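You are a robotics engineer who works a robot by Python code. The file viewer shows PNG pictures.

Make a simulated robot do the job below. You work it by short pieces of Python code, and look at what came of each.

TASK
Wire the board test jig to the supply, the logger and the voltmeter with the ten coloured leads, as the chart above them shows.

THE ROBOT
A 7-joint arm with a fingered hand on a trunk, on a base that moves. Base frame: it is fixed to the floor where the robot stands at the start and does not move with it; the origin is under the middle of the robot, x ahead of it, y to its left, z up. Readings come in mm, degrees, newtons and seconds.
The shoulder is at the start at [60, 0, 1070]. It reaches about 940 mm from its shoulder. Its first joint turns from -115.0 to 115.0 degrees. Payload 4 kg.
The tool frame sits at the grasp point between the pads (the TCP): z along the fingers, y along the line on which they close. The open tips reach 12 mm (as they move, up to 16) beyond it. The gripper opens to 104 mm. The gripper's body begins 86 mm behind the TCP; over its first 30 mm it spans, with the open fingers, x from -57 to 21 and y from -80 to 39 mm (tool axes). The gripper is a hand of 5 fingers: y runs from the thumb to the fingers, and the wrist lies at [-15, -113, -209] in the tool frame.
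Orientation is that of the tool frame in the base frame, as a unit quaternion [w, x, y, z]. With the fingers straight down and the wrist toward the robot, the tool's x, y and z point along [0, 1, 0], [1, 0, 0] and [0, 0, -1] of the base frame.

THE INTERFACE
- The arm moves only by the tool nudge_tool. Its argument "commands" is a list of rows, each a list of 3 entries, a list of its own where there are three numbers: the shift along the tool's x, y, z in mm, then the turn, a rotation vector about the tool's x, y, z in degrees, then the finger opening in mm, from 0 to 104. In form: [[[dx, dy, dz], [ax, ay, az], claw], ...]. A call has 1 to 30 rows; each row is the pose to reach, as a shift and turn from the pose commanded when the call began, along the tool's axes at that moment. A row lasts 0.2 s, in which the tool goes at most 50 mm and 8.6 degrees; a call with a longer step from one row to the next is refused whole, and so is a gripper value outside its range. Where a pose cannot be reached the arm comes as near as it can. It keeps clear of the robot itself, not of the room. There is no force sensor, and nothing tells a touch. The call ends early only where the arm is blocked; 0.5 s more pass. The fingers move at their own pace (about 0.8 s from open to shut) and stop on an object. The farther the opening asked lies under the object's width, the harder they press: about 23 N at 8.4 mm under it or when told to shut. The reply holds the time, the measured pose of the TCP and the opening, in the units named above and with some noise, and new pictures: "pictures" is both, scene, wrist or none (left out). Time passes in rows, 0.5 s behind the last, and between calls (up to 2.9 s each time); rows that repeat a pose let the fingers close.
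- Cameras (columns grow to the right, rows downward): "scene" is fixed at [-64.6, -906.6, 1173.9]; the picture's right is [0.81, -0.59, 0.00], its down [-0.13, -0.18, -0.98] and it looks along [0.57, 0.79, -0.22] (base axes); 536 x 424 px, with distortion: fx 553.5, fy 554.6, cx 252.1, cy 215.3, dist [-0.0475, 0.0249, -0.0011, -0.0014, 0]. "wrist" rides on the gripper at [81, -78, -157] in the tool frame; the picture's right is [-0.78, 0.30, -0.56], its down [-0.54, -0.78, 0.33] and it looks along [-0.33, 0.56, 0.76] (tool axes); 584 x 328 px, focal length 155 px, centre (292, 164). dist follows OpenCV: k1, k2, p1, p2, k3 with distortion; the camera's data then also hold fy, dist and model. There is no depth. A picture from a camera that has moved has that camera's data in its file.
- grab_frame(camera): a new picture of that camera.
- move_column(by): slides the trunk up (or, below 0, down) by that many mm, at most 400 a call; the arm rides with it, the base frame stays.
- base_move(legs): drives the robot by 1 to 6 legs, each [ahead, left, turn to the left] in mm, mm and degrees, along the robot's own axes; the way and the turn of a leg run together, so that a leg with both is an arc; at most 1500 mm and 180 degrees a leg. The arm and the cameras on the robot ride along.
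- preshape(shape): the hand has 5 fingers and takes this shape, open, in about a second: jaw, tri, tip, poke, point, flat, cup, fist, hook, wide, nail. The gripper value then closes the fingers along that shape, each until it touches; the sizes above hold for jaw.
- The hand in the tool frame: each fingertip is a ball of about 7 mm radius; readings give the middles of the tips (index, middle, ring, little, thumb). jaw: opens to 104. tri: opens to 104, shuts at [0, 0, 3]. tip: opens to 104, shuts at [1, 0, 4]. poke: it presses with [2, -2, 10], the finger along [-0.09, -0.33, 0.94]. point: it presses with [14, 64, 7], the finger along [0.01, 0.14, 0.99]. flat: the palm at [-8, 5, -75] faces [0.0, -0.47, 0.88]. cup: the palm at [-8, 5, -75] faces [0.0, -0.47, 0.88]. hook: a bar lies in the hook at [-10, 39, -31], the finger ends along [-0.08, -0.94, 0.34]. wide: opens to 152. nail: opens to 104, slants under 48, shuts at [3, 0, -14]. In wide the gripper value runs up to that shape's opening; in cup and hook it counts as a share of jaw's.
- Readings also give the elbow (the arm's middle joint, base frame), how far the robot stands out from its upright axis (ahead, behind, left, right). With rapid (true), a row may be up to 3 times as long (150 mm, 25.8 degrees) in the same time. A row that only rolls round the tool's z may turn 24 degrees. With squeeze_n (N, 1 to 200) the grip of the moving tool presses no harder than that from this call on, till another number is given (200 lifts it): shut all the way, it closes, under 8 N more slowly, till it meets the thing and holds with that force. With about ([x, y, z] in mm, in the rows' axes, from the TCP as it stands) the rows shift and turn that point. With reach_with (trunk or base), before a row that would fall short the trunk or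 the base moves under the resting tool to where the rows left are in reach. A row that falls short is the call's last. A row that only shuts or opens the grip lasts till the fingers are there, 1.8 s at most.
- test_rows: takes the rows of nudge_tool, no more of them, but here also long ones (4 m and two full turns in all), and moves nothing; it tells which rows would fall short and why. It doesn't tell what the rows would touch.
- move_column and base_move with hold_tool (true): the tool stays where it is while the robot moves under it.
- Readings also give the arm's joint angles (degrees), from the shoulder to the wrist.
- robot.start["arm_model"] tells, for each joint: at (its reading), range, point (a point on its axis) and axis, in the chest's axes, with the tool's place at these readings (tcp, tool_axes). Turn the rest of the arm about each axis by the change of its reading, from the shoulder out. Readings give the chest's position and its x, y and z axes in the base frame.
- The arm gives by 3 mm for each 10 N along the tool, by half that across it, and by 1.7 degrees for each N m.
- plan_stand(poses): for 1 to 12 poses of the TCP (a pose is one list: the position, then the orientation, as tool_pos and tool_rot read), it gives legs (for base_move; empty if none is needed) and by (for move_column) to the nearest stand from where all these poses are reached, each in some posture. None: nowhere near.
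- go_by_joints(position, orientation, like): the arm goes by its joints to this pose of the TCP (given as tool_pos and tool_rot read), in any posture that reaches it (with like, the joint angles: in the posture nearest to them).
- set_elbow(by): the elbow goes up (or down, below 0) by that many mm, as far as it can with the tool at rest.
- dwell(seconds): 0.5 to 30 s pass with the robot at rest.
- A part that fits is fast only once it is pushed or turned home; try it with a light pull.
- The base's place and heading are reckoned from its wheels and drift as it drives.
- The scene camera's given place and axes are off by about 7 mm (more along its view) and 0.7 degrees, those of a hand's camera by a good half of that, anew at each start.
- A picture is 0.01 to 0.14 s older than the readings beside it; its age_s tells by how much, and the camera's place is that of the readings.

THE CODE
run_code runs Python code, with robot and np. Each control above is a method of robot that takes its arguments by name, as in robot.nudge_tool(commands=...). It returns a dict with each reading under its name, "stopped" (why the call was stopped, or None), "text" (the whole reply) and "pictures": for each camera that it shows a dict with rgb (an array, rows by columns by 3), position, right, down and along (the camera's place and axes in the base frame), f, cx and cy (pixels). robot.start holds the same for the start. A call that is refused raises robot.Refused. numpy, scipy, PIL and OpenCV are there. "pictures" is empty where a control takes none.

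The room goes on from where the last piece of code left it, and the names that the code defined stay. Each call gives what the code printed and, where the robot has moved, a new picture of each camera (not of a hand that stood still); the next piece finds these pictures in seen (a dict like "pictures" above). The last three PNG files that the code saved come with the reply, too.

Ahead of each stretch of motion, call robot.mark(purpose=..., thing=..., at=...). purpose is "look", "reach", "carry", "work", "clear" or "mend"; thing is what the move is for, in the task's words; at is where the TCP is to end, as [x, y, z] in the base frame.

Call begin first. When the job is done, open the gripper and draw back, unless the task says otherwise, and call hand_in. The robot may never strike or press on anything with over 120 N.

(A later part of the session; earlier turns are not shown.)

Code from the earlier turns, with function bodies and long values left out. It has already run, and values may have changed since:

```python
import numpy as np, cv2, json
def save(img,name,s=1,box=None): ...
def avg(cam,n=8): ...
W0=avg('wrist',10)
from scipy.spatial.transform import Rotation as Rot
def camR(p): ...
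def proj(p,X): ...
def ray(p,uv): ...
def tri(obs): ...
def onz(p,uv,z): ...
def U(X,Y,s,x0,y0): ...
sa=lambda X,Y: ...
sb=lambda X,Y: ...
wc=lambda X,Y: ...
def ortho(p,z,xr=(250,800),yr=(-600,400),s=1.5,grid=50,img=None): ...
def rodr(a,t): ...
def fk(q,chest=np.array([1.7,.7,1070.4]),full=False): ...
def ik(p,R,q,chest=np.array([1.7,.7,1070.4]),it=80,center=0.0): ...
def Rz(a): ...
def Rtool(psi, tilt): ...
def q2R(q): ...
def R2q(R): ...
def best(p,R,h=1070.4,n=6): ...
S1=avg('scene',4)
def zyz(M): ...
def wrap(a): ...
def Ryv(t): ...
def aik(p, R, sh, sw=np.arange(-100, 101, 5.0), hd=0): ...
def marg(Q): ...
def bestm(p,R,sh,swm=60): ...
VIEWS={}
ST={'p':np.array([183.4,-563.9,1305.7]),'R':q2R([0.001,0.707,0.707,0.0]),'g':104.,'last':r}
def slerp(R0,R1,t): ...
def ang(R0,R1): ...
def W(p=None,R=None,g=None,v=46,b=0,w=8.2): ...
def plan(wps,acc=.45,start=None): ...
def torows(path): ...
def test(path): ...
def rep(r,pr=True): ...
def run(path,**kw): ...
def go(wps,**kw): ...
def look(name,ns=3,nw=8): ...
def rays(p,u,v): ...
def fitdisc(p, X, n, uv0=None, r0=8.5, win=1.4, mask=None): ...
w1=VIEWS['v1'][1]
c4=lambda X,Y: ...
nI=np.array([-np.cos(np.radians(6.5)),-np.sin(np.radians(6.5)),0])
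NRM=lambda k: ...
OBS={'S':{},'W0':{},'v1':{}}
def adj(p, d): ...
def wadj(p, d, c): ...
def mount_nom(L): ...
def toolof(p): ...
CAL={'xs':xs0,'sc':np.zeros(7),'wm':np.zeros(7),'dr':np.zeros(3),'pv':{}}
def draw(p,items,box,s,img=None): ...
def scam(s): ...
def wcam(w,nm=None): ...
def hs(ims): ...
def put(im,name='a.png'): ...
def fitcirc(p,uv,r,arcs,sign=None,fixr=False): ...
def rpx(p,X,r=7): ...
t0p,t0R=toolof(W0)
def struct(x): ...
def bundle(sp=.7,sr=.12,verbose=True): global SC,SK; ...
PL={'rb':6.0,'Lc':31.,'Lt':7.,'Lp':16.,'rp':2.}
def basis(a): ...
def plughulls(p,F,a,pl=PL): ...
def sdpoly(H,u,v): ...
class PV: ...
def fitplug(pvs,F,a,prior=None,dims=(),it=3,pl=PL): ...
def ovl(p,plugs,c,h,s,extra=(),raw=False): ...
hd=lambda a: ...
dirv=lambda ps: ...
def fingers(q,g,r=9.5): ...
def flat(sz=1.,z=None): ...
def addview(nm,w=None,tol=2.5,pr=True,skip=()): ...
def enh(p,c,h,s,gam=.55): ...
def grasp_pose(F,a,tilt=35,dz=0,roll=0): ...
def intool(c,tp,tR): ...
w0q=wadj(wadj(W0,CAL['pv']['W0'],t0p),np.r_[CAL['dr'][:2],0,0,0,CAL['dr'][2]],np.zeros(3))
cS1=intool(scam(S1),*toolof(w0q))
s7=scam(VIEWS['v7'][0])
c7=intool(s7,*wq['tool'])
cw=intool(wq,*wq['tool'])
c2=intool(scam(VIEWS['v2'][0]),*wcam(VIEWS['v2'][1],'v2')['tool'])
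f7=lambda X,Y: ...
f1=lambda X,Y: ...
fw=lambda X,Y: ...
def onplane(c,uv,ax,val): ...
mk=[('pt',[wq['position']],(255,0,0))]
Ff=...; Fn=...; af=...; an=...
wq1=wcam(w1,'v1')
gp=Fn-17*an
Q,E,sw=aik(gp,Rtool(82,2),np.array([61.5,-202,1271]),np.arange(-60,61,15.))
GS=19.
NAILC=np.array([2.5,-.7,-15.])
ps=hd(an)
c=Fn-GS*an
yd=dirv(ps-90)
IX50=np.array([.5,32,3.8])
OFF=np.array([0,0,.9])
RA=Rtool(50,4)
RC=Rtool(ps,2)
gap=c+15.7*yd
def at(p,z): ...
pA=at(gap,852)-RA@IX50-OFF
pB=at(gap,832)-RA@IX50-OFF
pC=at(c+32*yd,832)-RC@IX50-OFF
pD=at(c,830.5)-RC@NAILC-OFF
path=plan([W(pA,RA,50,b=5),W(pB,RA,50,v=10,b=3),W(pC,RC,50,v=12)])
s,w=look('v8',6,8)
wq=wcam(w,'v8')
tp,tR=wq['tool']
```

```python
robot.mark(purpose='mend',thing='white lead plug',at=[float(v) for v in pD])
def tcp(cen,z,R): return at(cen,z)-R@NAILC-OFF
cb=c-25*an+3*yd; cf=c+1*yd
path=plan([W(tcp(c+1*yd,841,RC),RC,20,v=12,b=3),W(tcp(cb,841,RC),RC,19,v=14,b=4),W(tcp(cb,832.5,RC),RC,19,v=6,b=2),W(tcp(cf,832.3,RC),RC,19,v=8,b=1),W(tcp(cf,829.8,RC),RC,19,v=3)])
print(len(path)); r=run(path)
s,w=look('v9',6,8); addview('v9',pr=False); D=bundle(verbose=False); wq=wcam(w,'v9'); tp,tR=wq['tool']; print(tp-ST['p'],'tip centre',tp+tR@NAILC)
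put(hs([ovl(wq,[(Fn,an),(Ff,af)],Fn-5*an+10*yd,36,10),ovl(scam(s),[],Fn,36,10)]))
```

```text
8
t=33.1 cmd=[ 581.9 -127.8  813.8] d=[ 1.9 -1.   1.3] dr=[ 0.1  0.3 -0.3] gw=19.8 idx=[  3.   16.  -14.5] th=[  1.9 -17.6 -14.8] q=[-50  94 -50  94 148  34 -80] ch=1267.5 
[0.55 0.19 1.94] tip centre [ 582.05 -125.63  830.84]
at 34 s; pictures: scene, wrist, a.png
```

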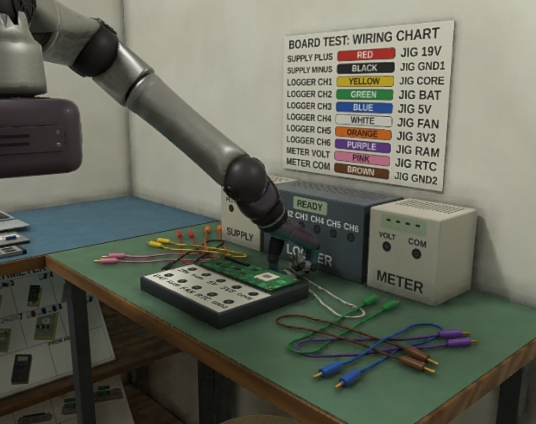

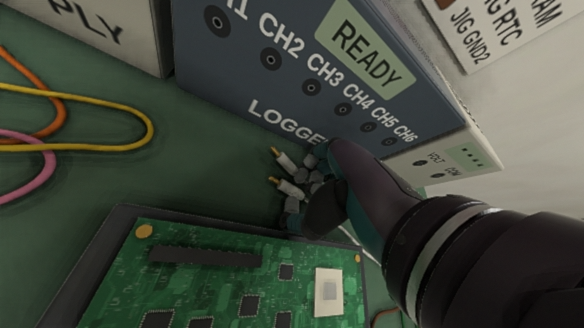

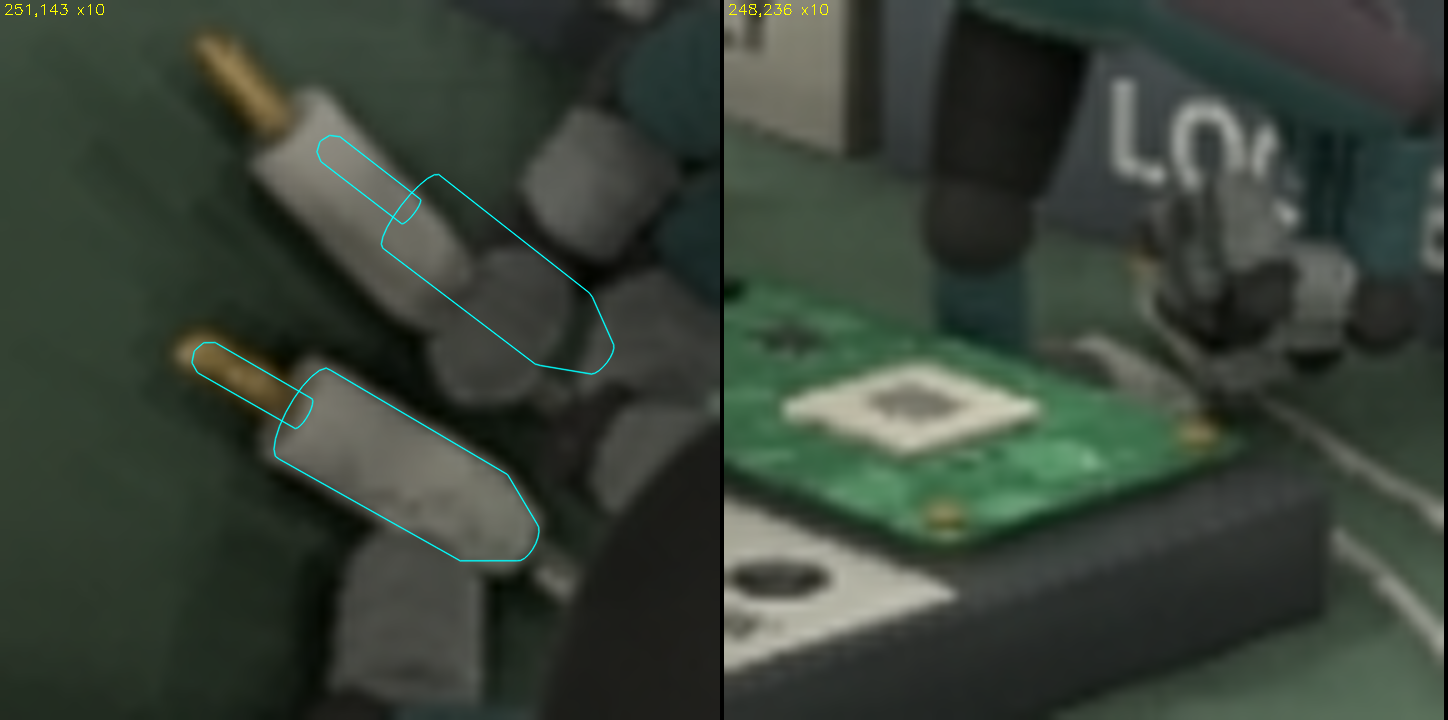

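```python
p=ST['p']
r=run([(p,ST['R'],0.),(p,ST['R'],0.)],squeeze_n=5)
s,w=look('v10',4,8); addview('v10',pr=False); D=bundle(verbose=False); wq=wcam(w,'v10'); tp,tR=wq['tool']; print(tp-ST['p'],'tip centre',tp+tR@NAILC)
im1=ovl(wq,[(Fn,an)],Fn-12*an,26,10)
robot.mark(purpose='carry',thing='white lead plug to logger CH4',at=[float(v) for v in SK['CH4']+20*nI])
r=go([W(ST['p']+[0,0,24],None,0,v=8)])
s,w=look('v11',4,8); addview('v11',pr=False); D=bundle(verbose=False); wq=wcam(w,'v11'); tp,tR=wq['tool']; print(tp-ST['p'])
a=tR[:,0]; F=tp+tR@NAILC+GS*a-[0,0,4]
put(hs([im1,ovl(wq,[(F,a)],F-12*a,26,10),ovl(scam(s),[(F,a)],F,26,10)]))
```

```text
t=35.3 cmd=[ 581.9 -127.8  813.8] d=[ 0.5 -0.4  0.7] dr=[ 0.1  0.1 -0.3] gw=8.4 idx=[  3.9  10.5 -13.9] th=[  3.3 -13.1 -15.9] q=[-50  94 -51  94 148  34 -80] ch=1267.5 
[0.81 1.06 1.37] tip centre [ 582.27 -124.76  830.28]
t=36.6 cmd=[ 581.9 -127.8  837.8] d=[0.1 0.7 1.3] dr=[ 0.1  0.1 -0.2] gw=8.0 idx=[  3.9  10.5 -13.9] th=[  3.3 -13.1 -15.9] q=[-51  90 -51  97 146  34 -79] ch=1267.5 
[-0.15  1.07  0.75]
at 37 s; pictures: scene, wrist, a.png
```

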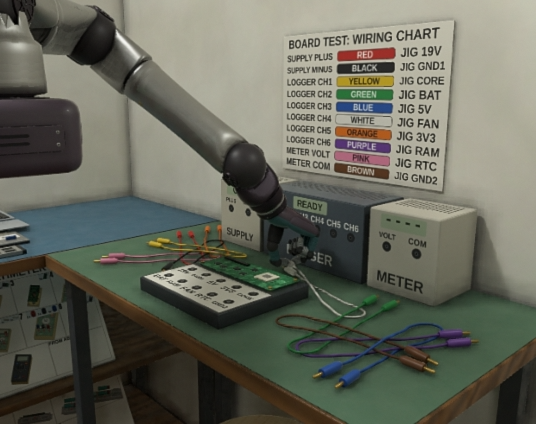

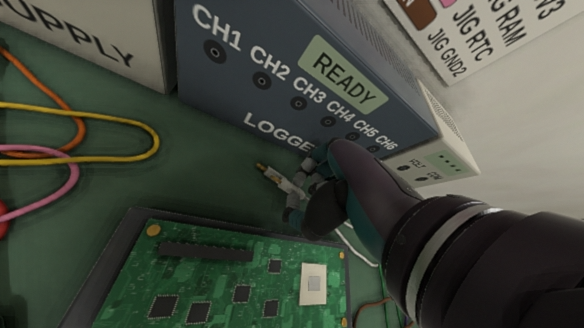

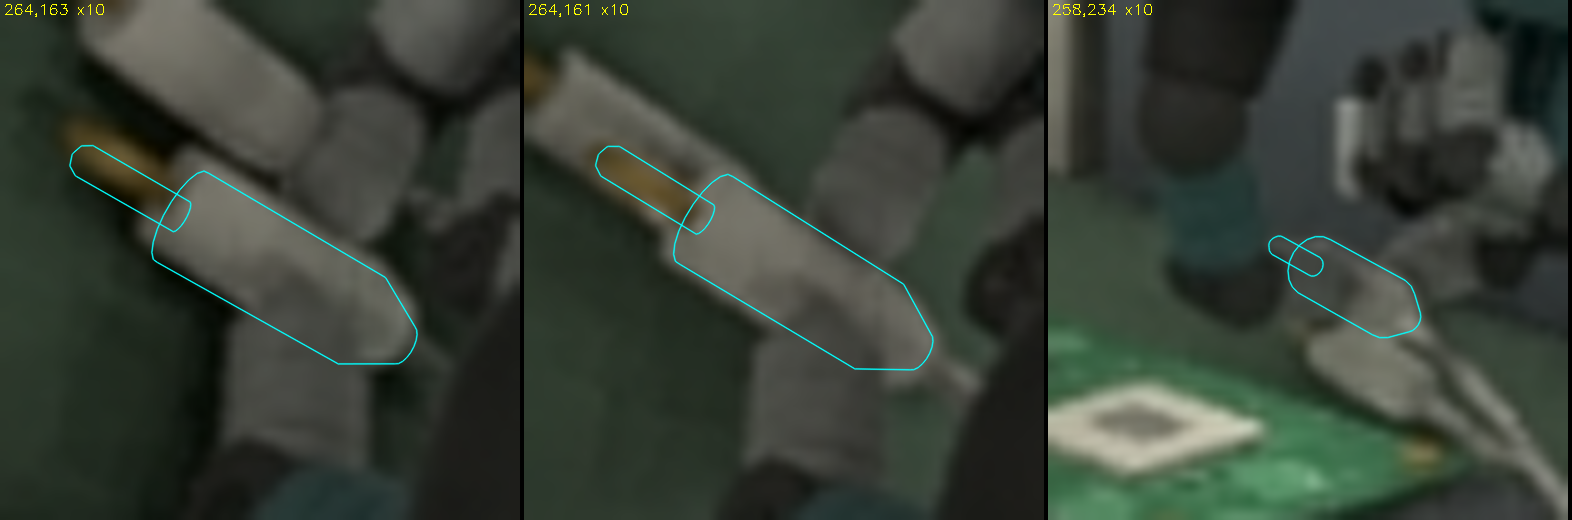

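```python
S11=scam(avg('scene',10)); W11=avg('wrist',16); wq=wcam(W11,'v11')
tips=[(tp+tR@np.array([3.5,y,-15]),9) for y in (-13,10.5)]
o=fitplug([PV(wq,F,a,tips,smin=-30),PV(S11,F,a,tips[:1],smin=-30,smax=-5)],F,a,lambda F_,a_:np.array([((tR.T@(F_-tp))[1]+1)/1.5,(a_@tR[:,2])/.1])); print(tR.T@(o[0]-tp),tR.T@o[1],o[3:])
it=[('ball',tp+tR@np.array(v),rr,(255,0,0)) for v,rr in (([3.5,10.5,-14.5],7),([3,-13,-15.5],8))]
put(hs([enh(wq,tp+tR@[10,0,-13],26,14,.8),enh(S11,tp+tR@[0,0,-13],26,14,.7)]))
put(hs([ovl(wq,[o[:2]],tp+tR@[10,0,-13],26,12,it),ovl(S11,[o[:2]],tp+tR@[0,0,-13],26,12,it)]),'b.png')
```

```text
[ 22.69  -1.05 -10.52] [ 1.   -0.01  0.01] (array([0.72, 0.68, 1.48, 0.74, 1.1 ]), [9.3, 7.4])
at 37 s; pictures: a.png, b.png
```

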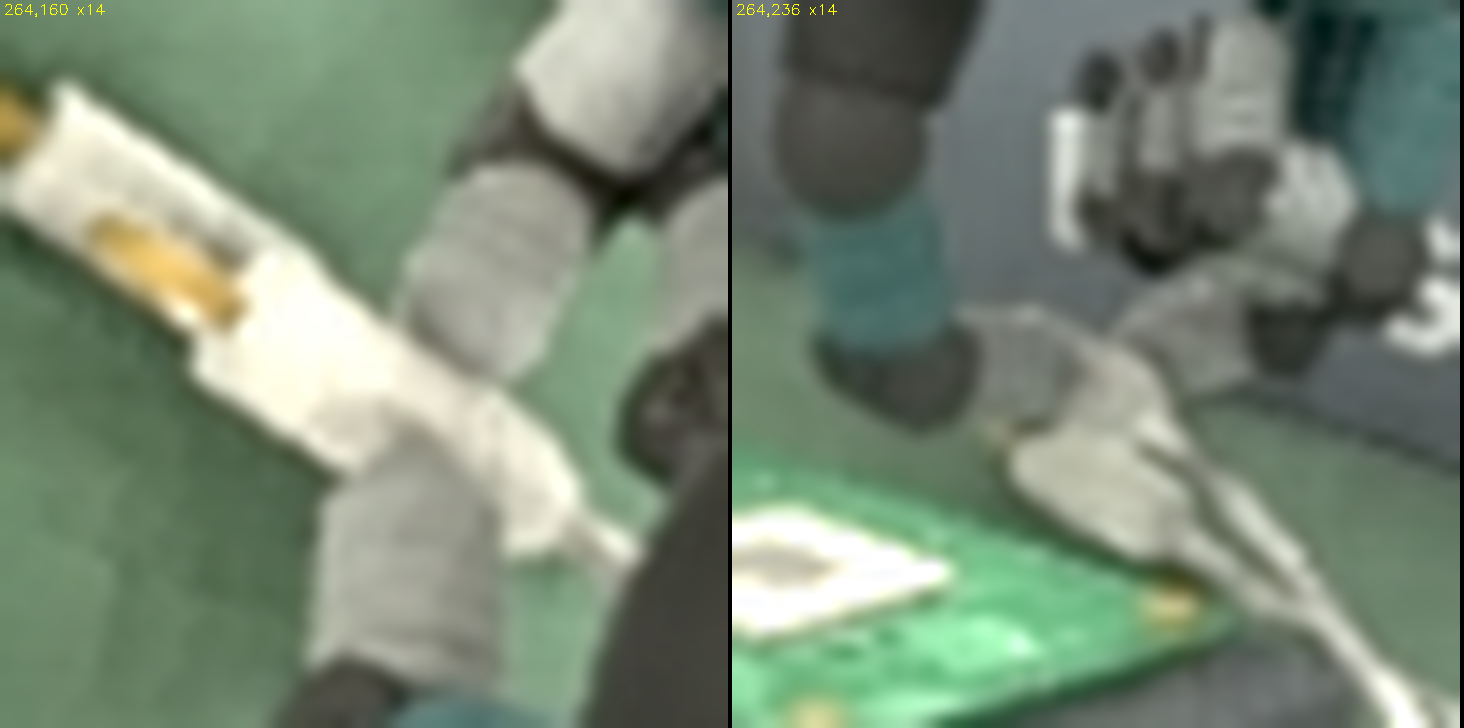

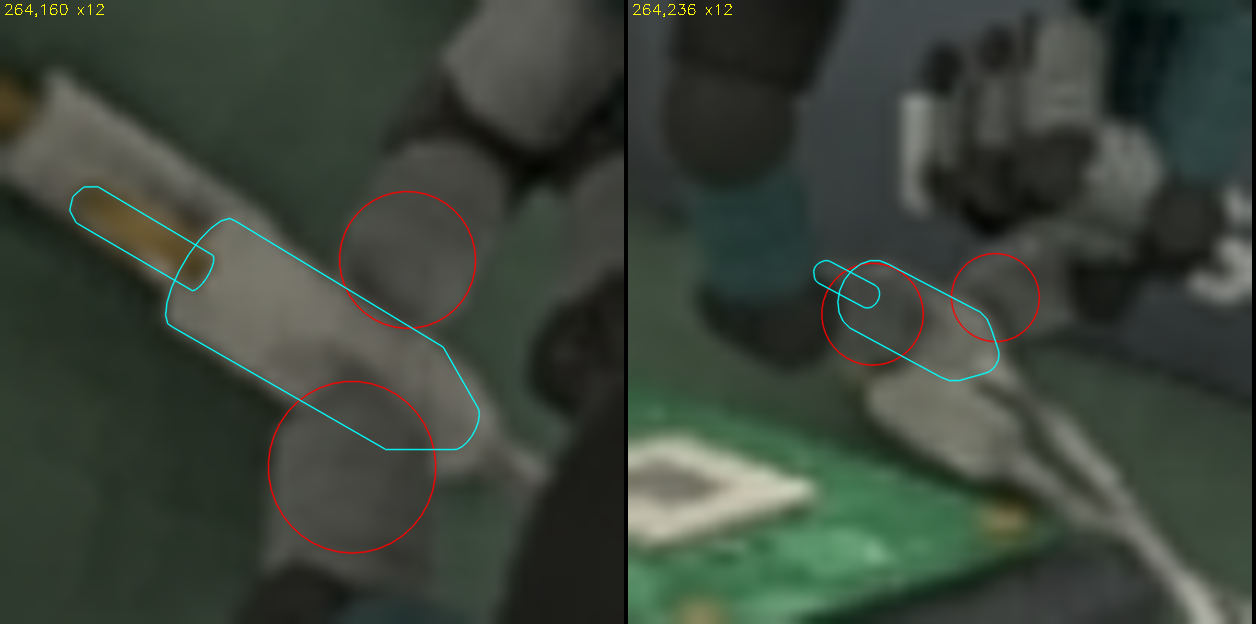

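```python
def rolled(R,deg):  # about the tool's x; positive lifts the index side
    return R@Rot.from_euler('x',-deg,degrees=True).as_matrix()
def upd():
    global YAW,nI
    YAW=CAL['xs'][3]; nI=-dirv(YAW)
upd()
HF=np.array([22.7,-1.,-11.]); HA=np.array([1.,0,0])
RI=rolled(Rtool(YAW,0),20); print(RI)
def ipose(k,gap,R=None):  # TCP so that the pin tip is gap mm before the socket's mouth
    R=RI if R is None else R
    return SK[k]+NRM(k)*(.7+gap)-R@(HF+PL['Lp']*HA)
ph=ipose('CH4',28)-OFF; print(ph)
path=plan([W(ST['p']+[-2,0,22],slerp(ST['R'],RI,.12),0,v=25,b=15),W(ph,RI,0)])
print(len(path),test(path)[:200])
r=run(path)
s,w=look('v12',8,12); addview('v12'); D=bundle(verbose=False); wq=wcam(w,'v12'); tp,tR=wq['tool']; print(tp-ST['p'])
F=tp+tR@HF; a=tR@HA; sq=scam(s)
put(hs([ovl(wq,[(F,a)],F-5*a,32,11),ovl(sq,[(F,a)],F,32,11,[('pt',[SK['CH4']+.7*nI],(255,0,0))])]))
```

```text
[[ 0.99  0.09  0.03]
 [ 0.1  -0.93 -0.34]
 [ 0.    0.34 -0.94]]
[ 587.52 -131.01  894.16]
13 every row is in reach
fingertips at the last pose, as now bent (base frame): [[591.0, -136.0, 911.0], [578.0, -110.0, 947.0], [561.0, -107.0, 953.0], [548.0, -105.0, 957.0], [589.0, -114.0, 904.0]]
t=39.7 cmd=[ 587.5 -131.   894.2] d=[-0.8  0.2  0.7] dr=[-0.1  0.2 -0.2] gw=7.8 idx=[  3.9  10.5 -13.9] th=[  3.3 -13.1 -15.9] q=[-36  80 -16  65 142 -68 -41] ch=1271.0 
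v12 ['5V', '3V3', 'RAM', 'FAN']
[-0.27  0.69  0.61]
at 40 s; pictures: scene, wrist, a.png
```

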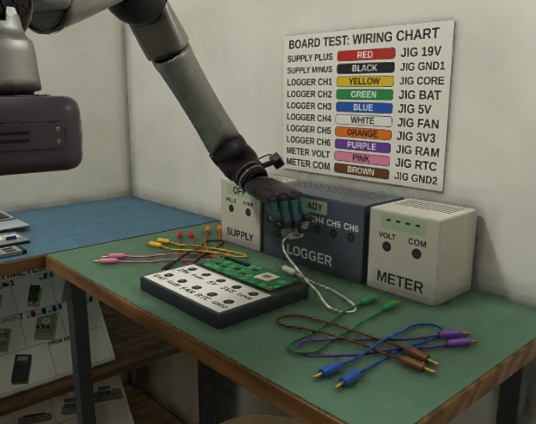

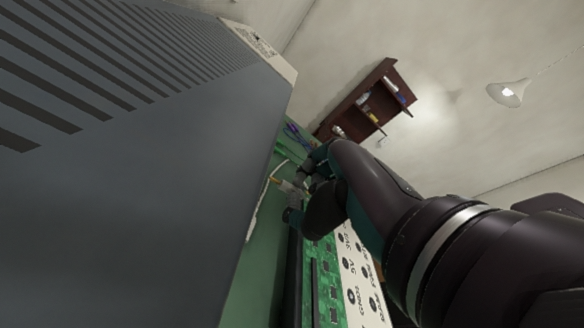

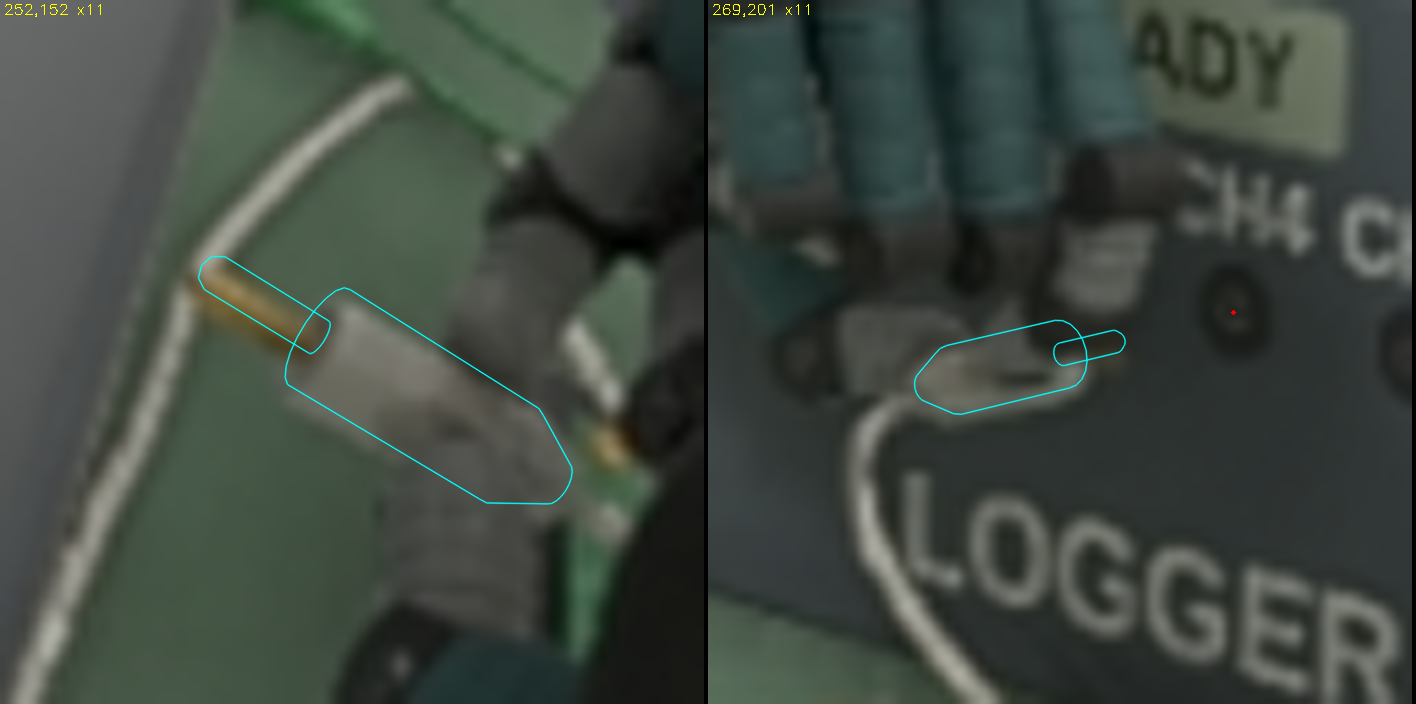

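```python
sq=scam(avg('scene',16))
tips=[(tp+tR@np.array([3.5,y,-15]),9) for y in (-13,10.5)]
o=fitplug([PV(wq,F+tR@[0,0,2],a,tips,smin=-14)],F+tR@[0,0,2],a,lambda F_,a_:np.array([((tR.T@(F_-tp))[1]+1)/.3,(a_@tR[:,2])/.01])); print(tR.T@(o[0]-tp),tR.T@o[1],o[3:])
it=[('ball',tp+tR@np.array(v),rr,(255,0,0)) for v,rr in (([3.5,10.5,-14.5],7),([3,-13,-15.5],8))]
put(hs([enh(wq,tp+tR@[10,0,-13],26,14,.8),enh(sq,tp+tR@[15,0,-13],26,14,.6)]))
put(hs([ovl(wq,[o[:2]],tp+tR@[10,0,-13],26,12,it),ovl(sq,[o[:2]],tp+tR@[15,0,-13],26,12,it)]),'b.png')
print(ST['last']['text'])
```

```text
[21.37 -1.03 -8.09] [ 1.   -0.03  0.  ] (array([0.46, 0.5 , 0.58, 0.57, 0.26]), [10.0])
clock: 39.7
tool_pos: [586.7, -130.8, 894.9]
tool_rot: [0.174, 0.984, 0.048, 0.007]
grip_width: 7.8
shape: nail
fingertips: [[3.9, 10.5, -13.9], [-7.5, -2.7, -57.1], [-25.8, -5.7, -64.1], [-36.1, -6.6, -69.4], [3.3, -13.1, -15.9]]
joint angles: [-35.5, 80.4, -15.6, 64.8, 141.7, -68.3, -41.2]
elbow: [342.6, -2.2, 1330.6]
joints allow a turn about the tool's z of: [240.0, -70.0]
trunk travel left (down, up): [-850.0, 140.0]
robot x, y, heading: [0.1, -203.2, 0.1]
stands out: [614.0, 276.0, 309.0, 276.0]
chest position: [4.1, -198.9, 1271.0]
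chest axes: [[1.0, -0.0018, -0.0019], [0.0018, 1.0, -0.0016], [0.0019, 0.0016, 1.0]]
at 40 s; pictures: a.png, b.png
```

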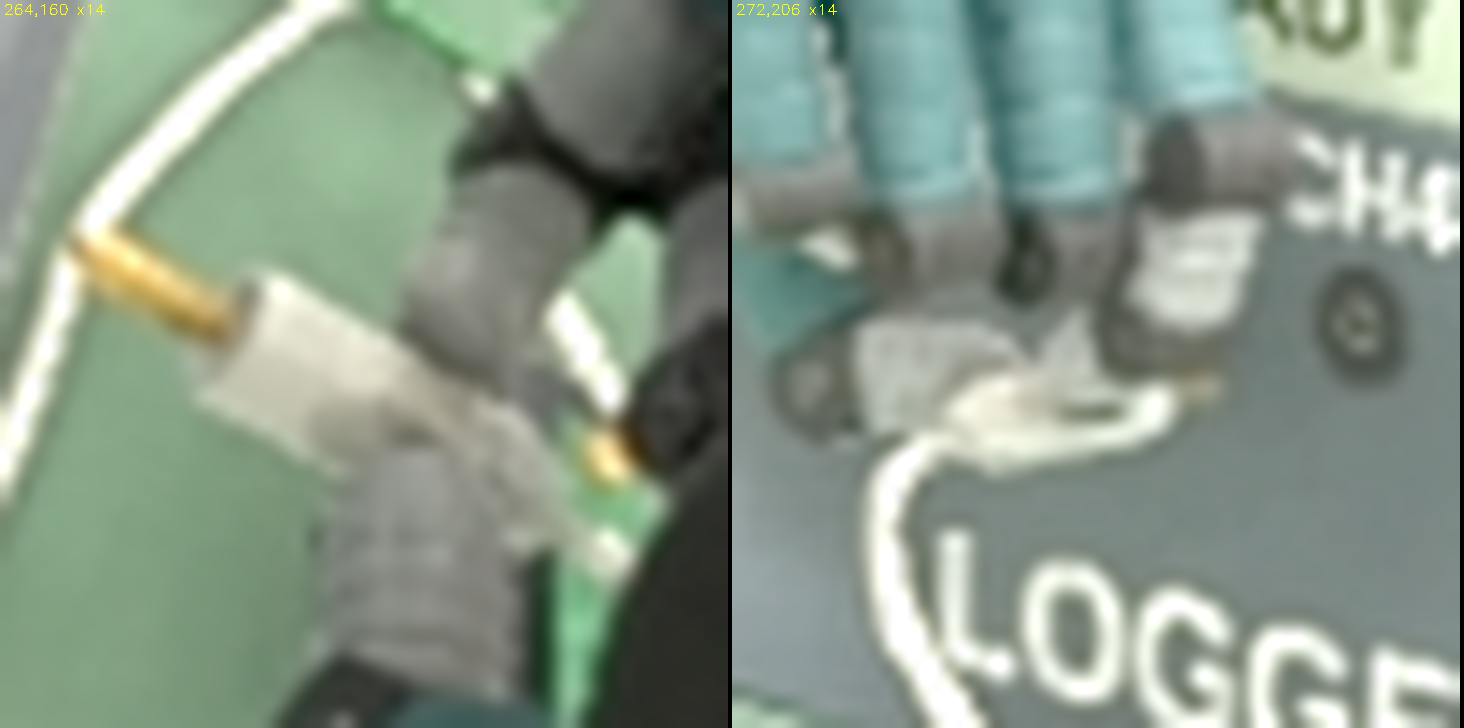

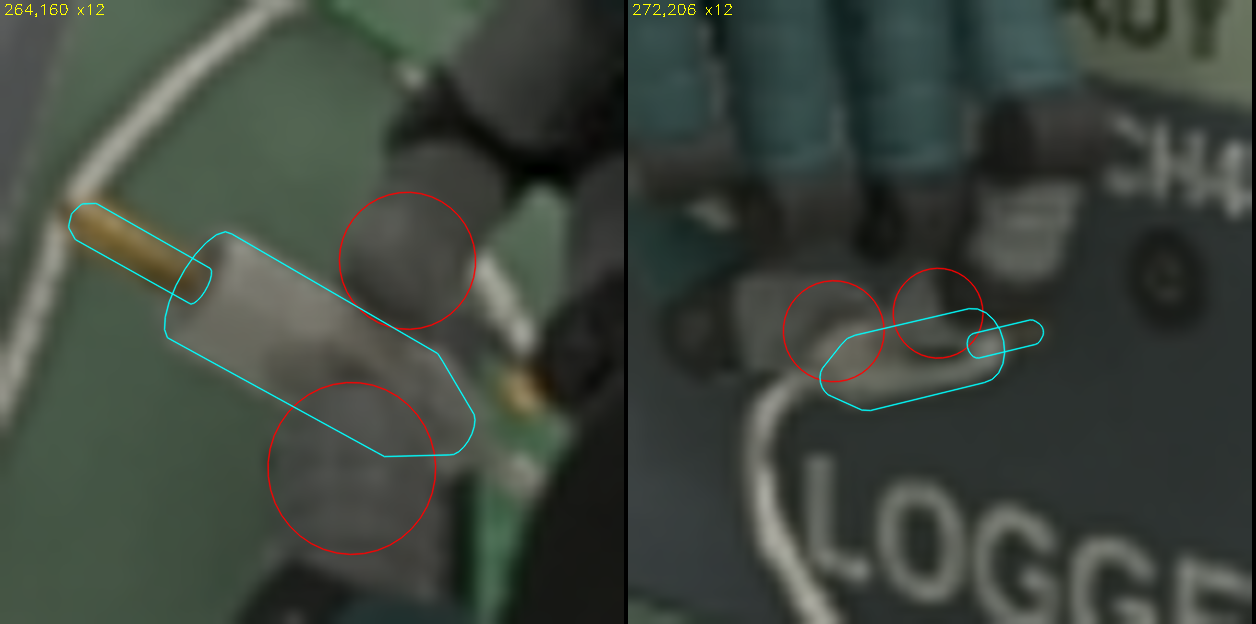

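```python
HF=np.array([21.6,-1.1,-8.3]); HA=np.array([1,-.025,0]); HA/=np.linalg.norm(HA)
def align(R,a,d):  # least turn that brings R a on to d
    v=np.cross(R@a,d); s_=np.linalg.norm(v); return R if s_<1e-9 else Rot.from_rotvec(v/s_*np.arctan2(s_,(R@a)@d)).as_matrix()@R
OFF=np.array([-.4,.5,.6])
R_=align(RI,HA,-nI)
r=go([W(ipose('CH4',2,R_)-OFF,R_,0,v=14)])
s,w=look('v13',16,8); addview('v13'); D=bundle(verbose=False); wq=wcam(w,'v13'); tp,tR=wq['tool']; print(tp-ST['p'])
F=tp+tR@HF; a=tR@HA; sq=scam(s); print('tip-mouth',Rz(YAW).T@(F+15*a-SK['CH4']-.7*nI))
put(hs([enh(sq,SK['CH4']+8*nI,18,20,.7),ovl(sq,[(F,a)],SK['CH4']+8*nI,18,20,[('pt',[SK['CH4']+.7*nI],(255,0,0))])]))
put(ovl(wq,[(F,a)],F-5*a,24,12),'b.png')
```

```text
t=41.1 cmd=[ 615.  -127.5  896.8] d=[ 1.3 -0.2 -0.2] dr=[-0.3  0.2 -0.2] gw=7.8 idx=[  3.9  10.5 -13.9] th=[  3.3 -13.1 -15.9] q=[-33  83 -15  56 142 -73 -44] ch=1271.0 
v13 ['GND1', '5V', '3V3', 'RAM', 'FAN']
[ 0.73  0.07 -0.21]
tip-mouth [-0.96 -0.71 -0.87]
at 41 s; pictures: scene, wrist, a.png, b.png
```

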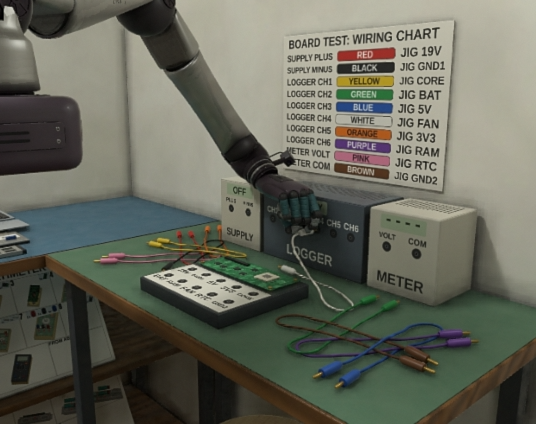

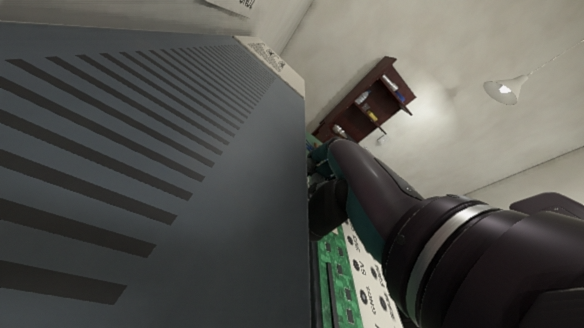

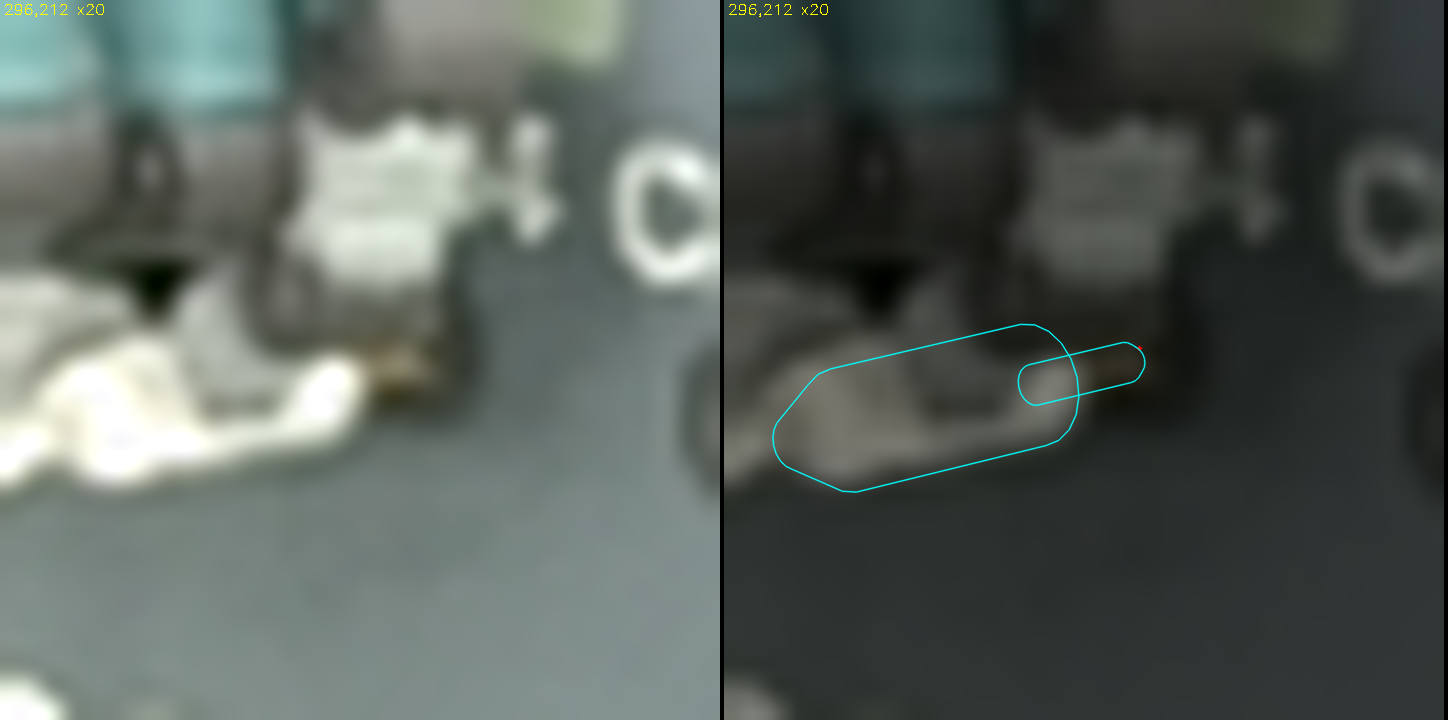

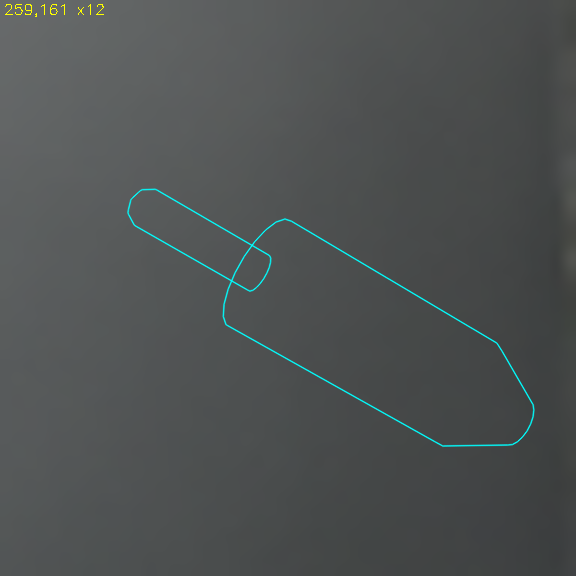

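```python
robot.mark(purpose='work',thing='white lead plug into logger CH4',at=[float(v) for v in ipose('CH4',-15,R_)])
p0=ST['p']+Rz(YAW)@np.array([-.3,.7,1.0])
r=run([(p0,R_,0.),(p0-nI*1.5,R_,0.),(p0-nI*4,R_,0.),(p0-nI*7,R_,0.)])
s,w=look('v14',16,8); addview('v14'); D=bundle(verbose=False); wq=wcam(w,'v14'); tp,tR=wq['tool']; print(tp-ST['p'])
F=tp+tR@HF; a=tR@HA; sq=scam(s); print('tip-mouth',Rz(YAW).T@(F+15*a-SK['CH4']-.7*nI))
put(hs([enh(sq,SK['CH4']+8*nI,18,20,.7),ovl(sq,[(F,a)],SK['CH4']+8*nI,18,20,[('pt',[SK['CH4']+.7*nI],(255,0,0))])]))
```

```text
t=42.2 cmd=[ 621.6 -126.1  897.8] d=[ 0.2 -0.4  0.4] dr=[-0.3  0.2 -0.2] gw=7.7 idx=[  3.9  10.5 -13.9] th=[  1.3 -13.2 -15.4] q=[-33  84 -15  54 142 -74 -45] ch=1271.0 
v14 ['GND1', '5V', '3V3', 'RAM']
[-1.09 -0.12  0.59]
tip-mouth [ 3.85 -0.01  0.94]
at 42 s; pictures: scene, wrist, a.png
```

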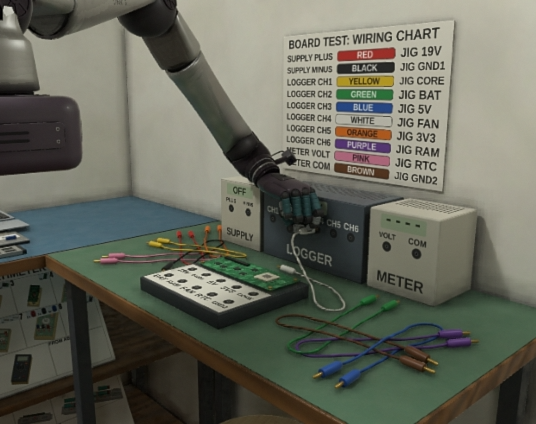

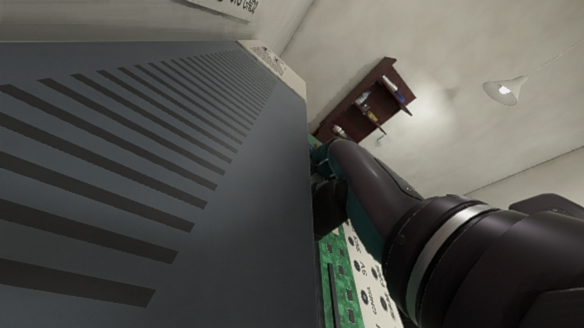

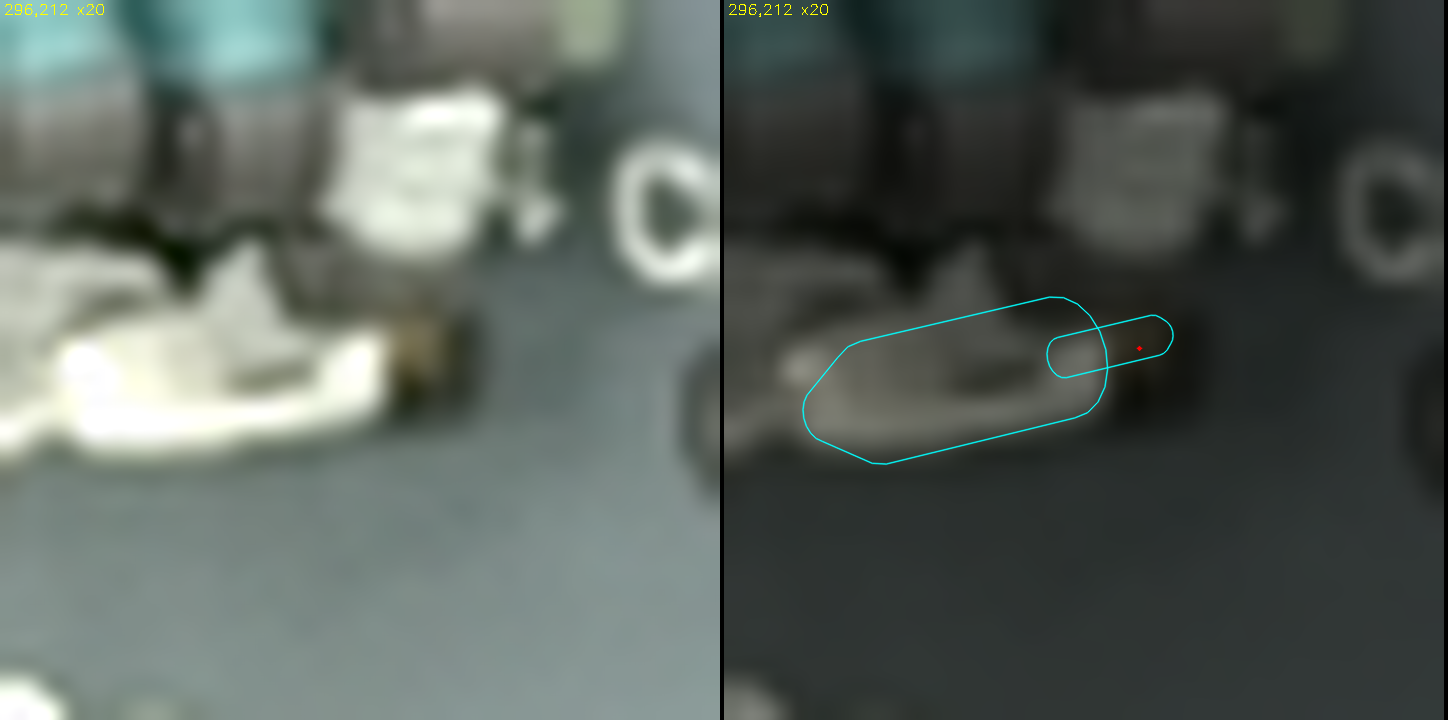

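```python
p0=ST['p']+[0,0,-.8]
r=run([(p0-nI*2,R_,0.),(p0-nI*4.5,R_,0.),(p0-nI*7,R_,0.)],squeeze_n=8)
def chk(nm,k,ns=16):
    global s,w,wq,tp,tR,sq
    s,w=look(nm,ns,6); addview(nm,pr=False); D=bundle(verbose=False); wq=wcam(w,nm); tp,tR=wq['tool']
    F=tp+tR@HF; a=tR@HA; sq=scam(s); print('tool-cmd',tp-ST['p'],'tip-mouth',Rz(YAW).T@(F+15*a-SK[k]-.7*NRM(k)),len(OBS[nm]))
    put(hs([enh(sq,SK[k]+12*NRM(k),18,20,.7),ovl(sq,[(F,a)],SK[k]+12*NRM(k),18,20,[('pt',[SK[k]+.7*NRM(k)],(255,0,0))])]))
chk('v15','CH4')
```

```text
t=43.2 cmd=[ 628.5 -125.4  897. ] d=[-1.1 -0.6  0.3] dr=[-0.3  0.2 -0.2] gw=5.2 idx=[  2.7   8.4 -13.5] th=[  1.7 -12.9 -15.3] q=[-32  85 -14  52 142 -74 -46] ch=1271.7 
tool-cmd [-1.47 -0.85  0.33] tip-mouth [10.3  -0.54 -0.1 ] 2
at 43 s; pictures: scene, wrist, a.png
```

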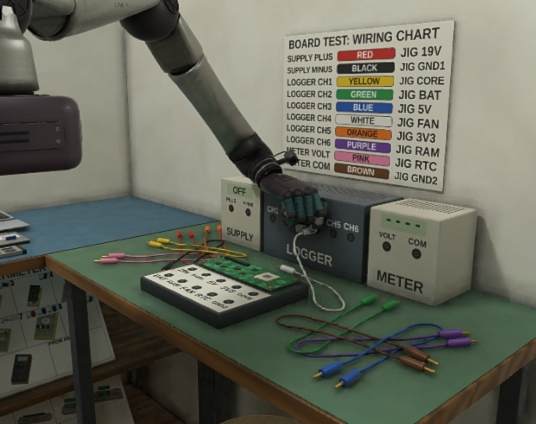

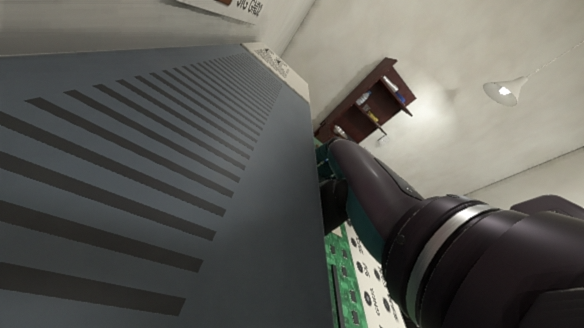

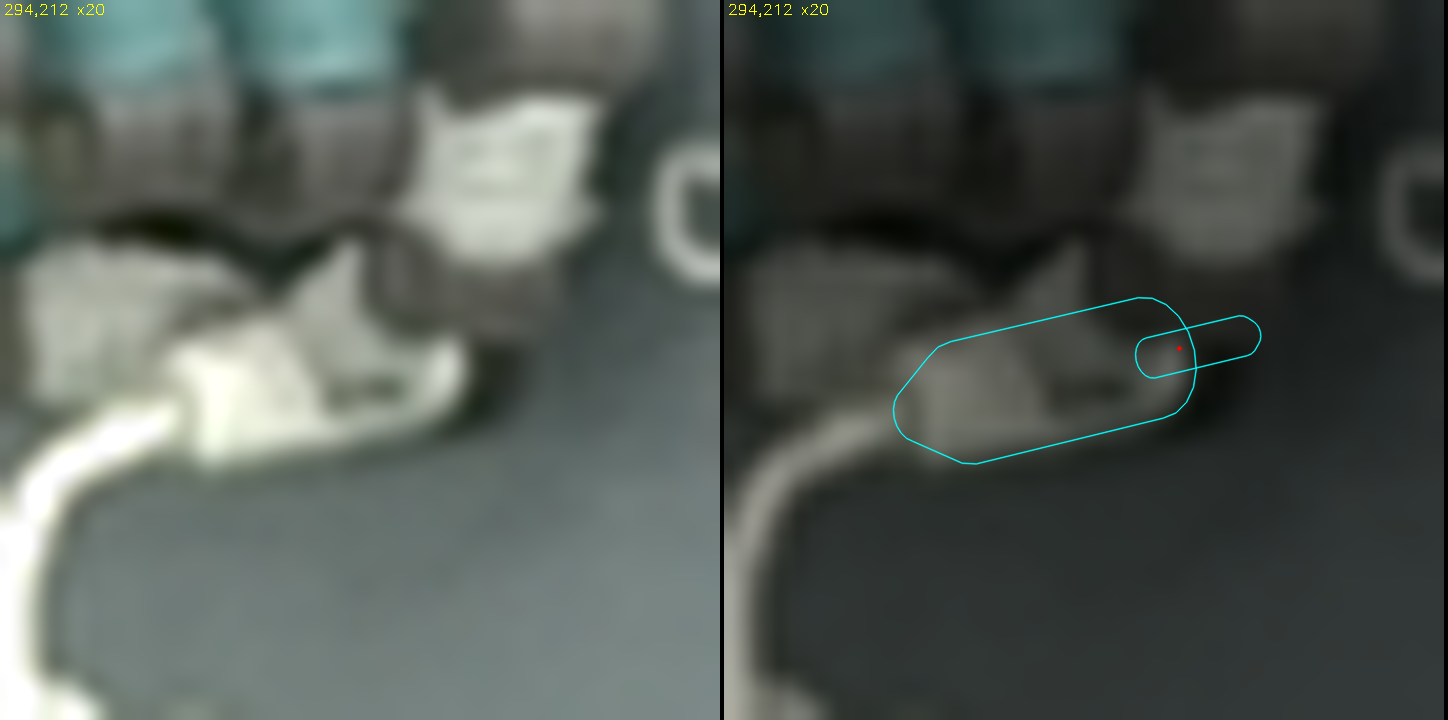

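```python
p0=ST['p']+Rz(YAW)@np.array([0,.3,0])
r=run([(p0-nI*2.5,R_,0.),(p0-nI*5,R_,0.),(p0-nI*7.5,R_,0.)])
chk('v16','CH4')
```

```text
t=44.2 cmd=[ 636.  -124.3  897. ] d=[-2.3 -0.7 -0.7] dr=[-0.2 -0.2 -0.1] gw=4.6 idx=[  2.7   8.4 -13.5] th=[  1.  -11.6 -14.5] q=[-31  86 -14  50 142 -75 -46] ch=1272.2 
tool-cmd [-3.12 -1.03 -0.6 ] tip-mouth [16.03 -0.19 -0.92] 2
at 44 s; pictures: scene, wrist, a.png
```

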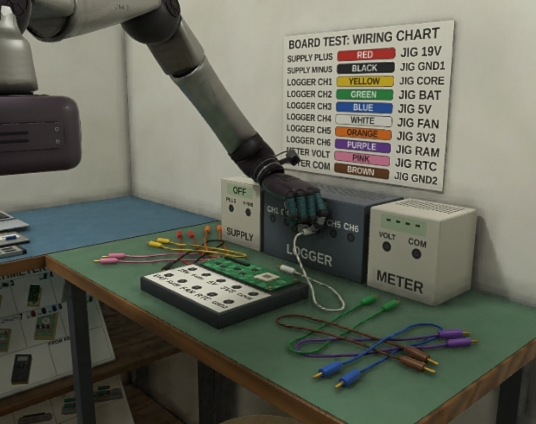

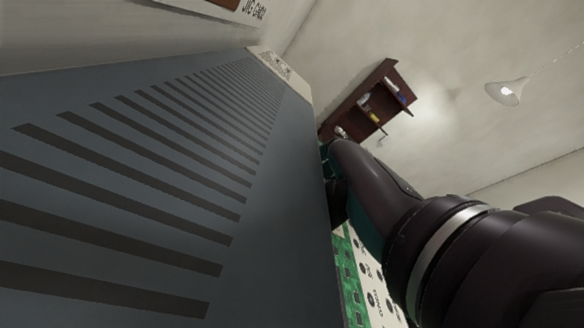

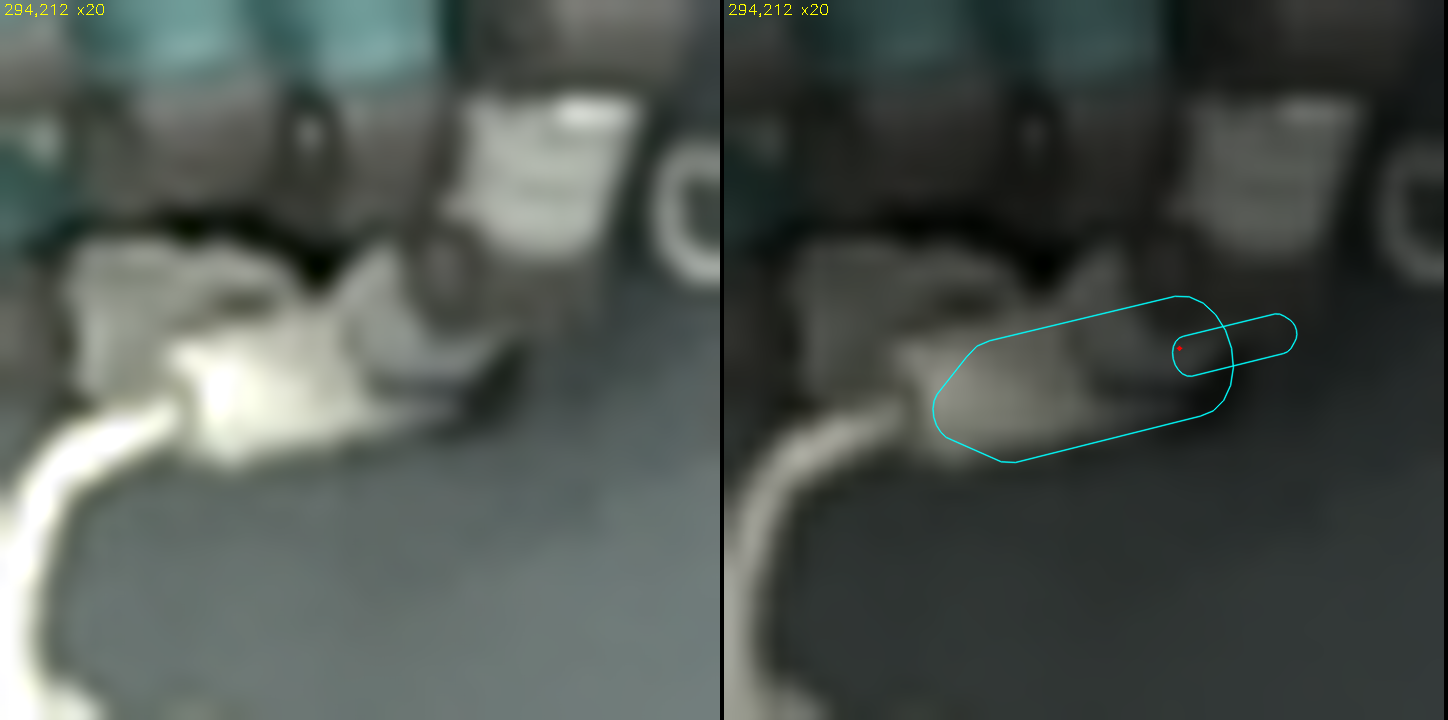

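```python
p0=ST['p']
r=run([(p0+nI*3,R_,13.),(p0+nI*4,R_,14.),(p0+nI*12,R_,14.),(p0+nI*20,R_,14.),(p0+nI*24,R_,14.)])
s,w=look('v17',24,8); addview('v17',pr=False); D=bundle(verbose=False); wq=wcam(w,'v17'); tp,tR=wq['tool']; sq=scam(s); print(tp-ST['p'])
M=SK['CH4']+.7*nI
put(hs([enh(sq,SK['CH4']+12*nI,18,20,.7),ovl(sq,[(M,-nI)],SK['CH4']+12*nI,18,20,[('pt',[M],(255,0,0))])]))
```

```text
t=46.2 cmd=[ 612.1 -126.7  897. ] d=[0.  0.1 0.8] dr=[-0.2 -0.  -0.1] gw=15.1 idx=[  3.5  14.7 -13.5] th=[  2.4 -15.4 -15.3] q=[-33  83 -14  57 141 -73 -43] ch=1270.7 
[0.89 0.07 1.09]
at 46 s; pictures: scene, wrist, a.png
```

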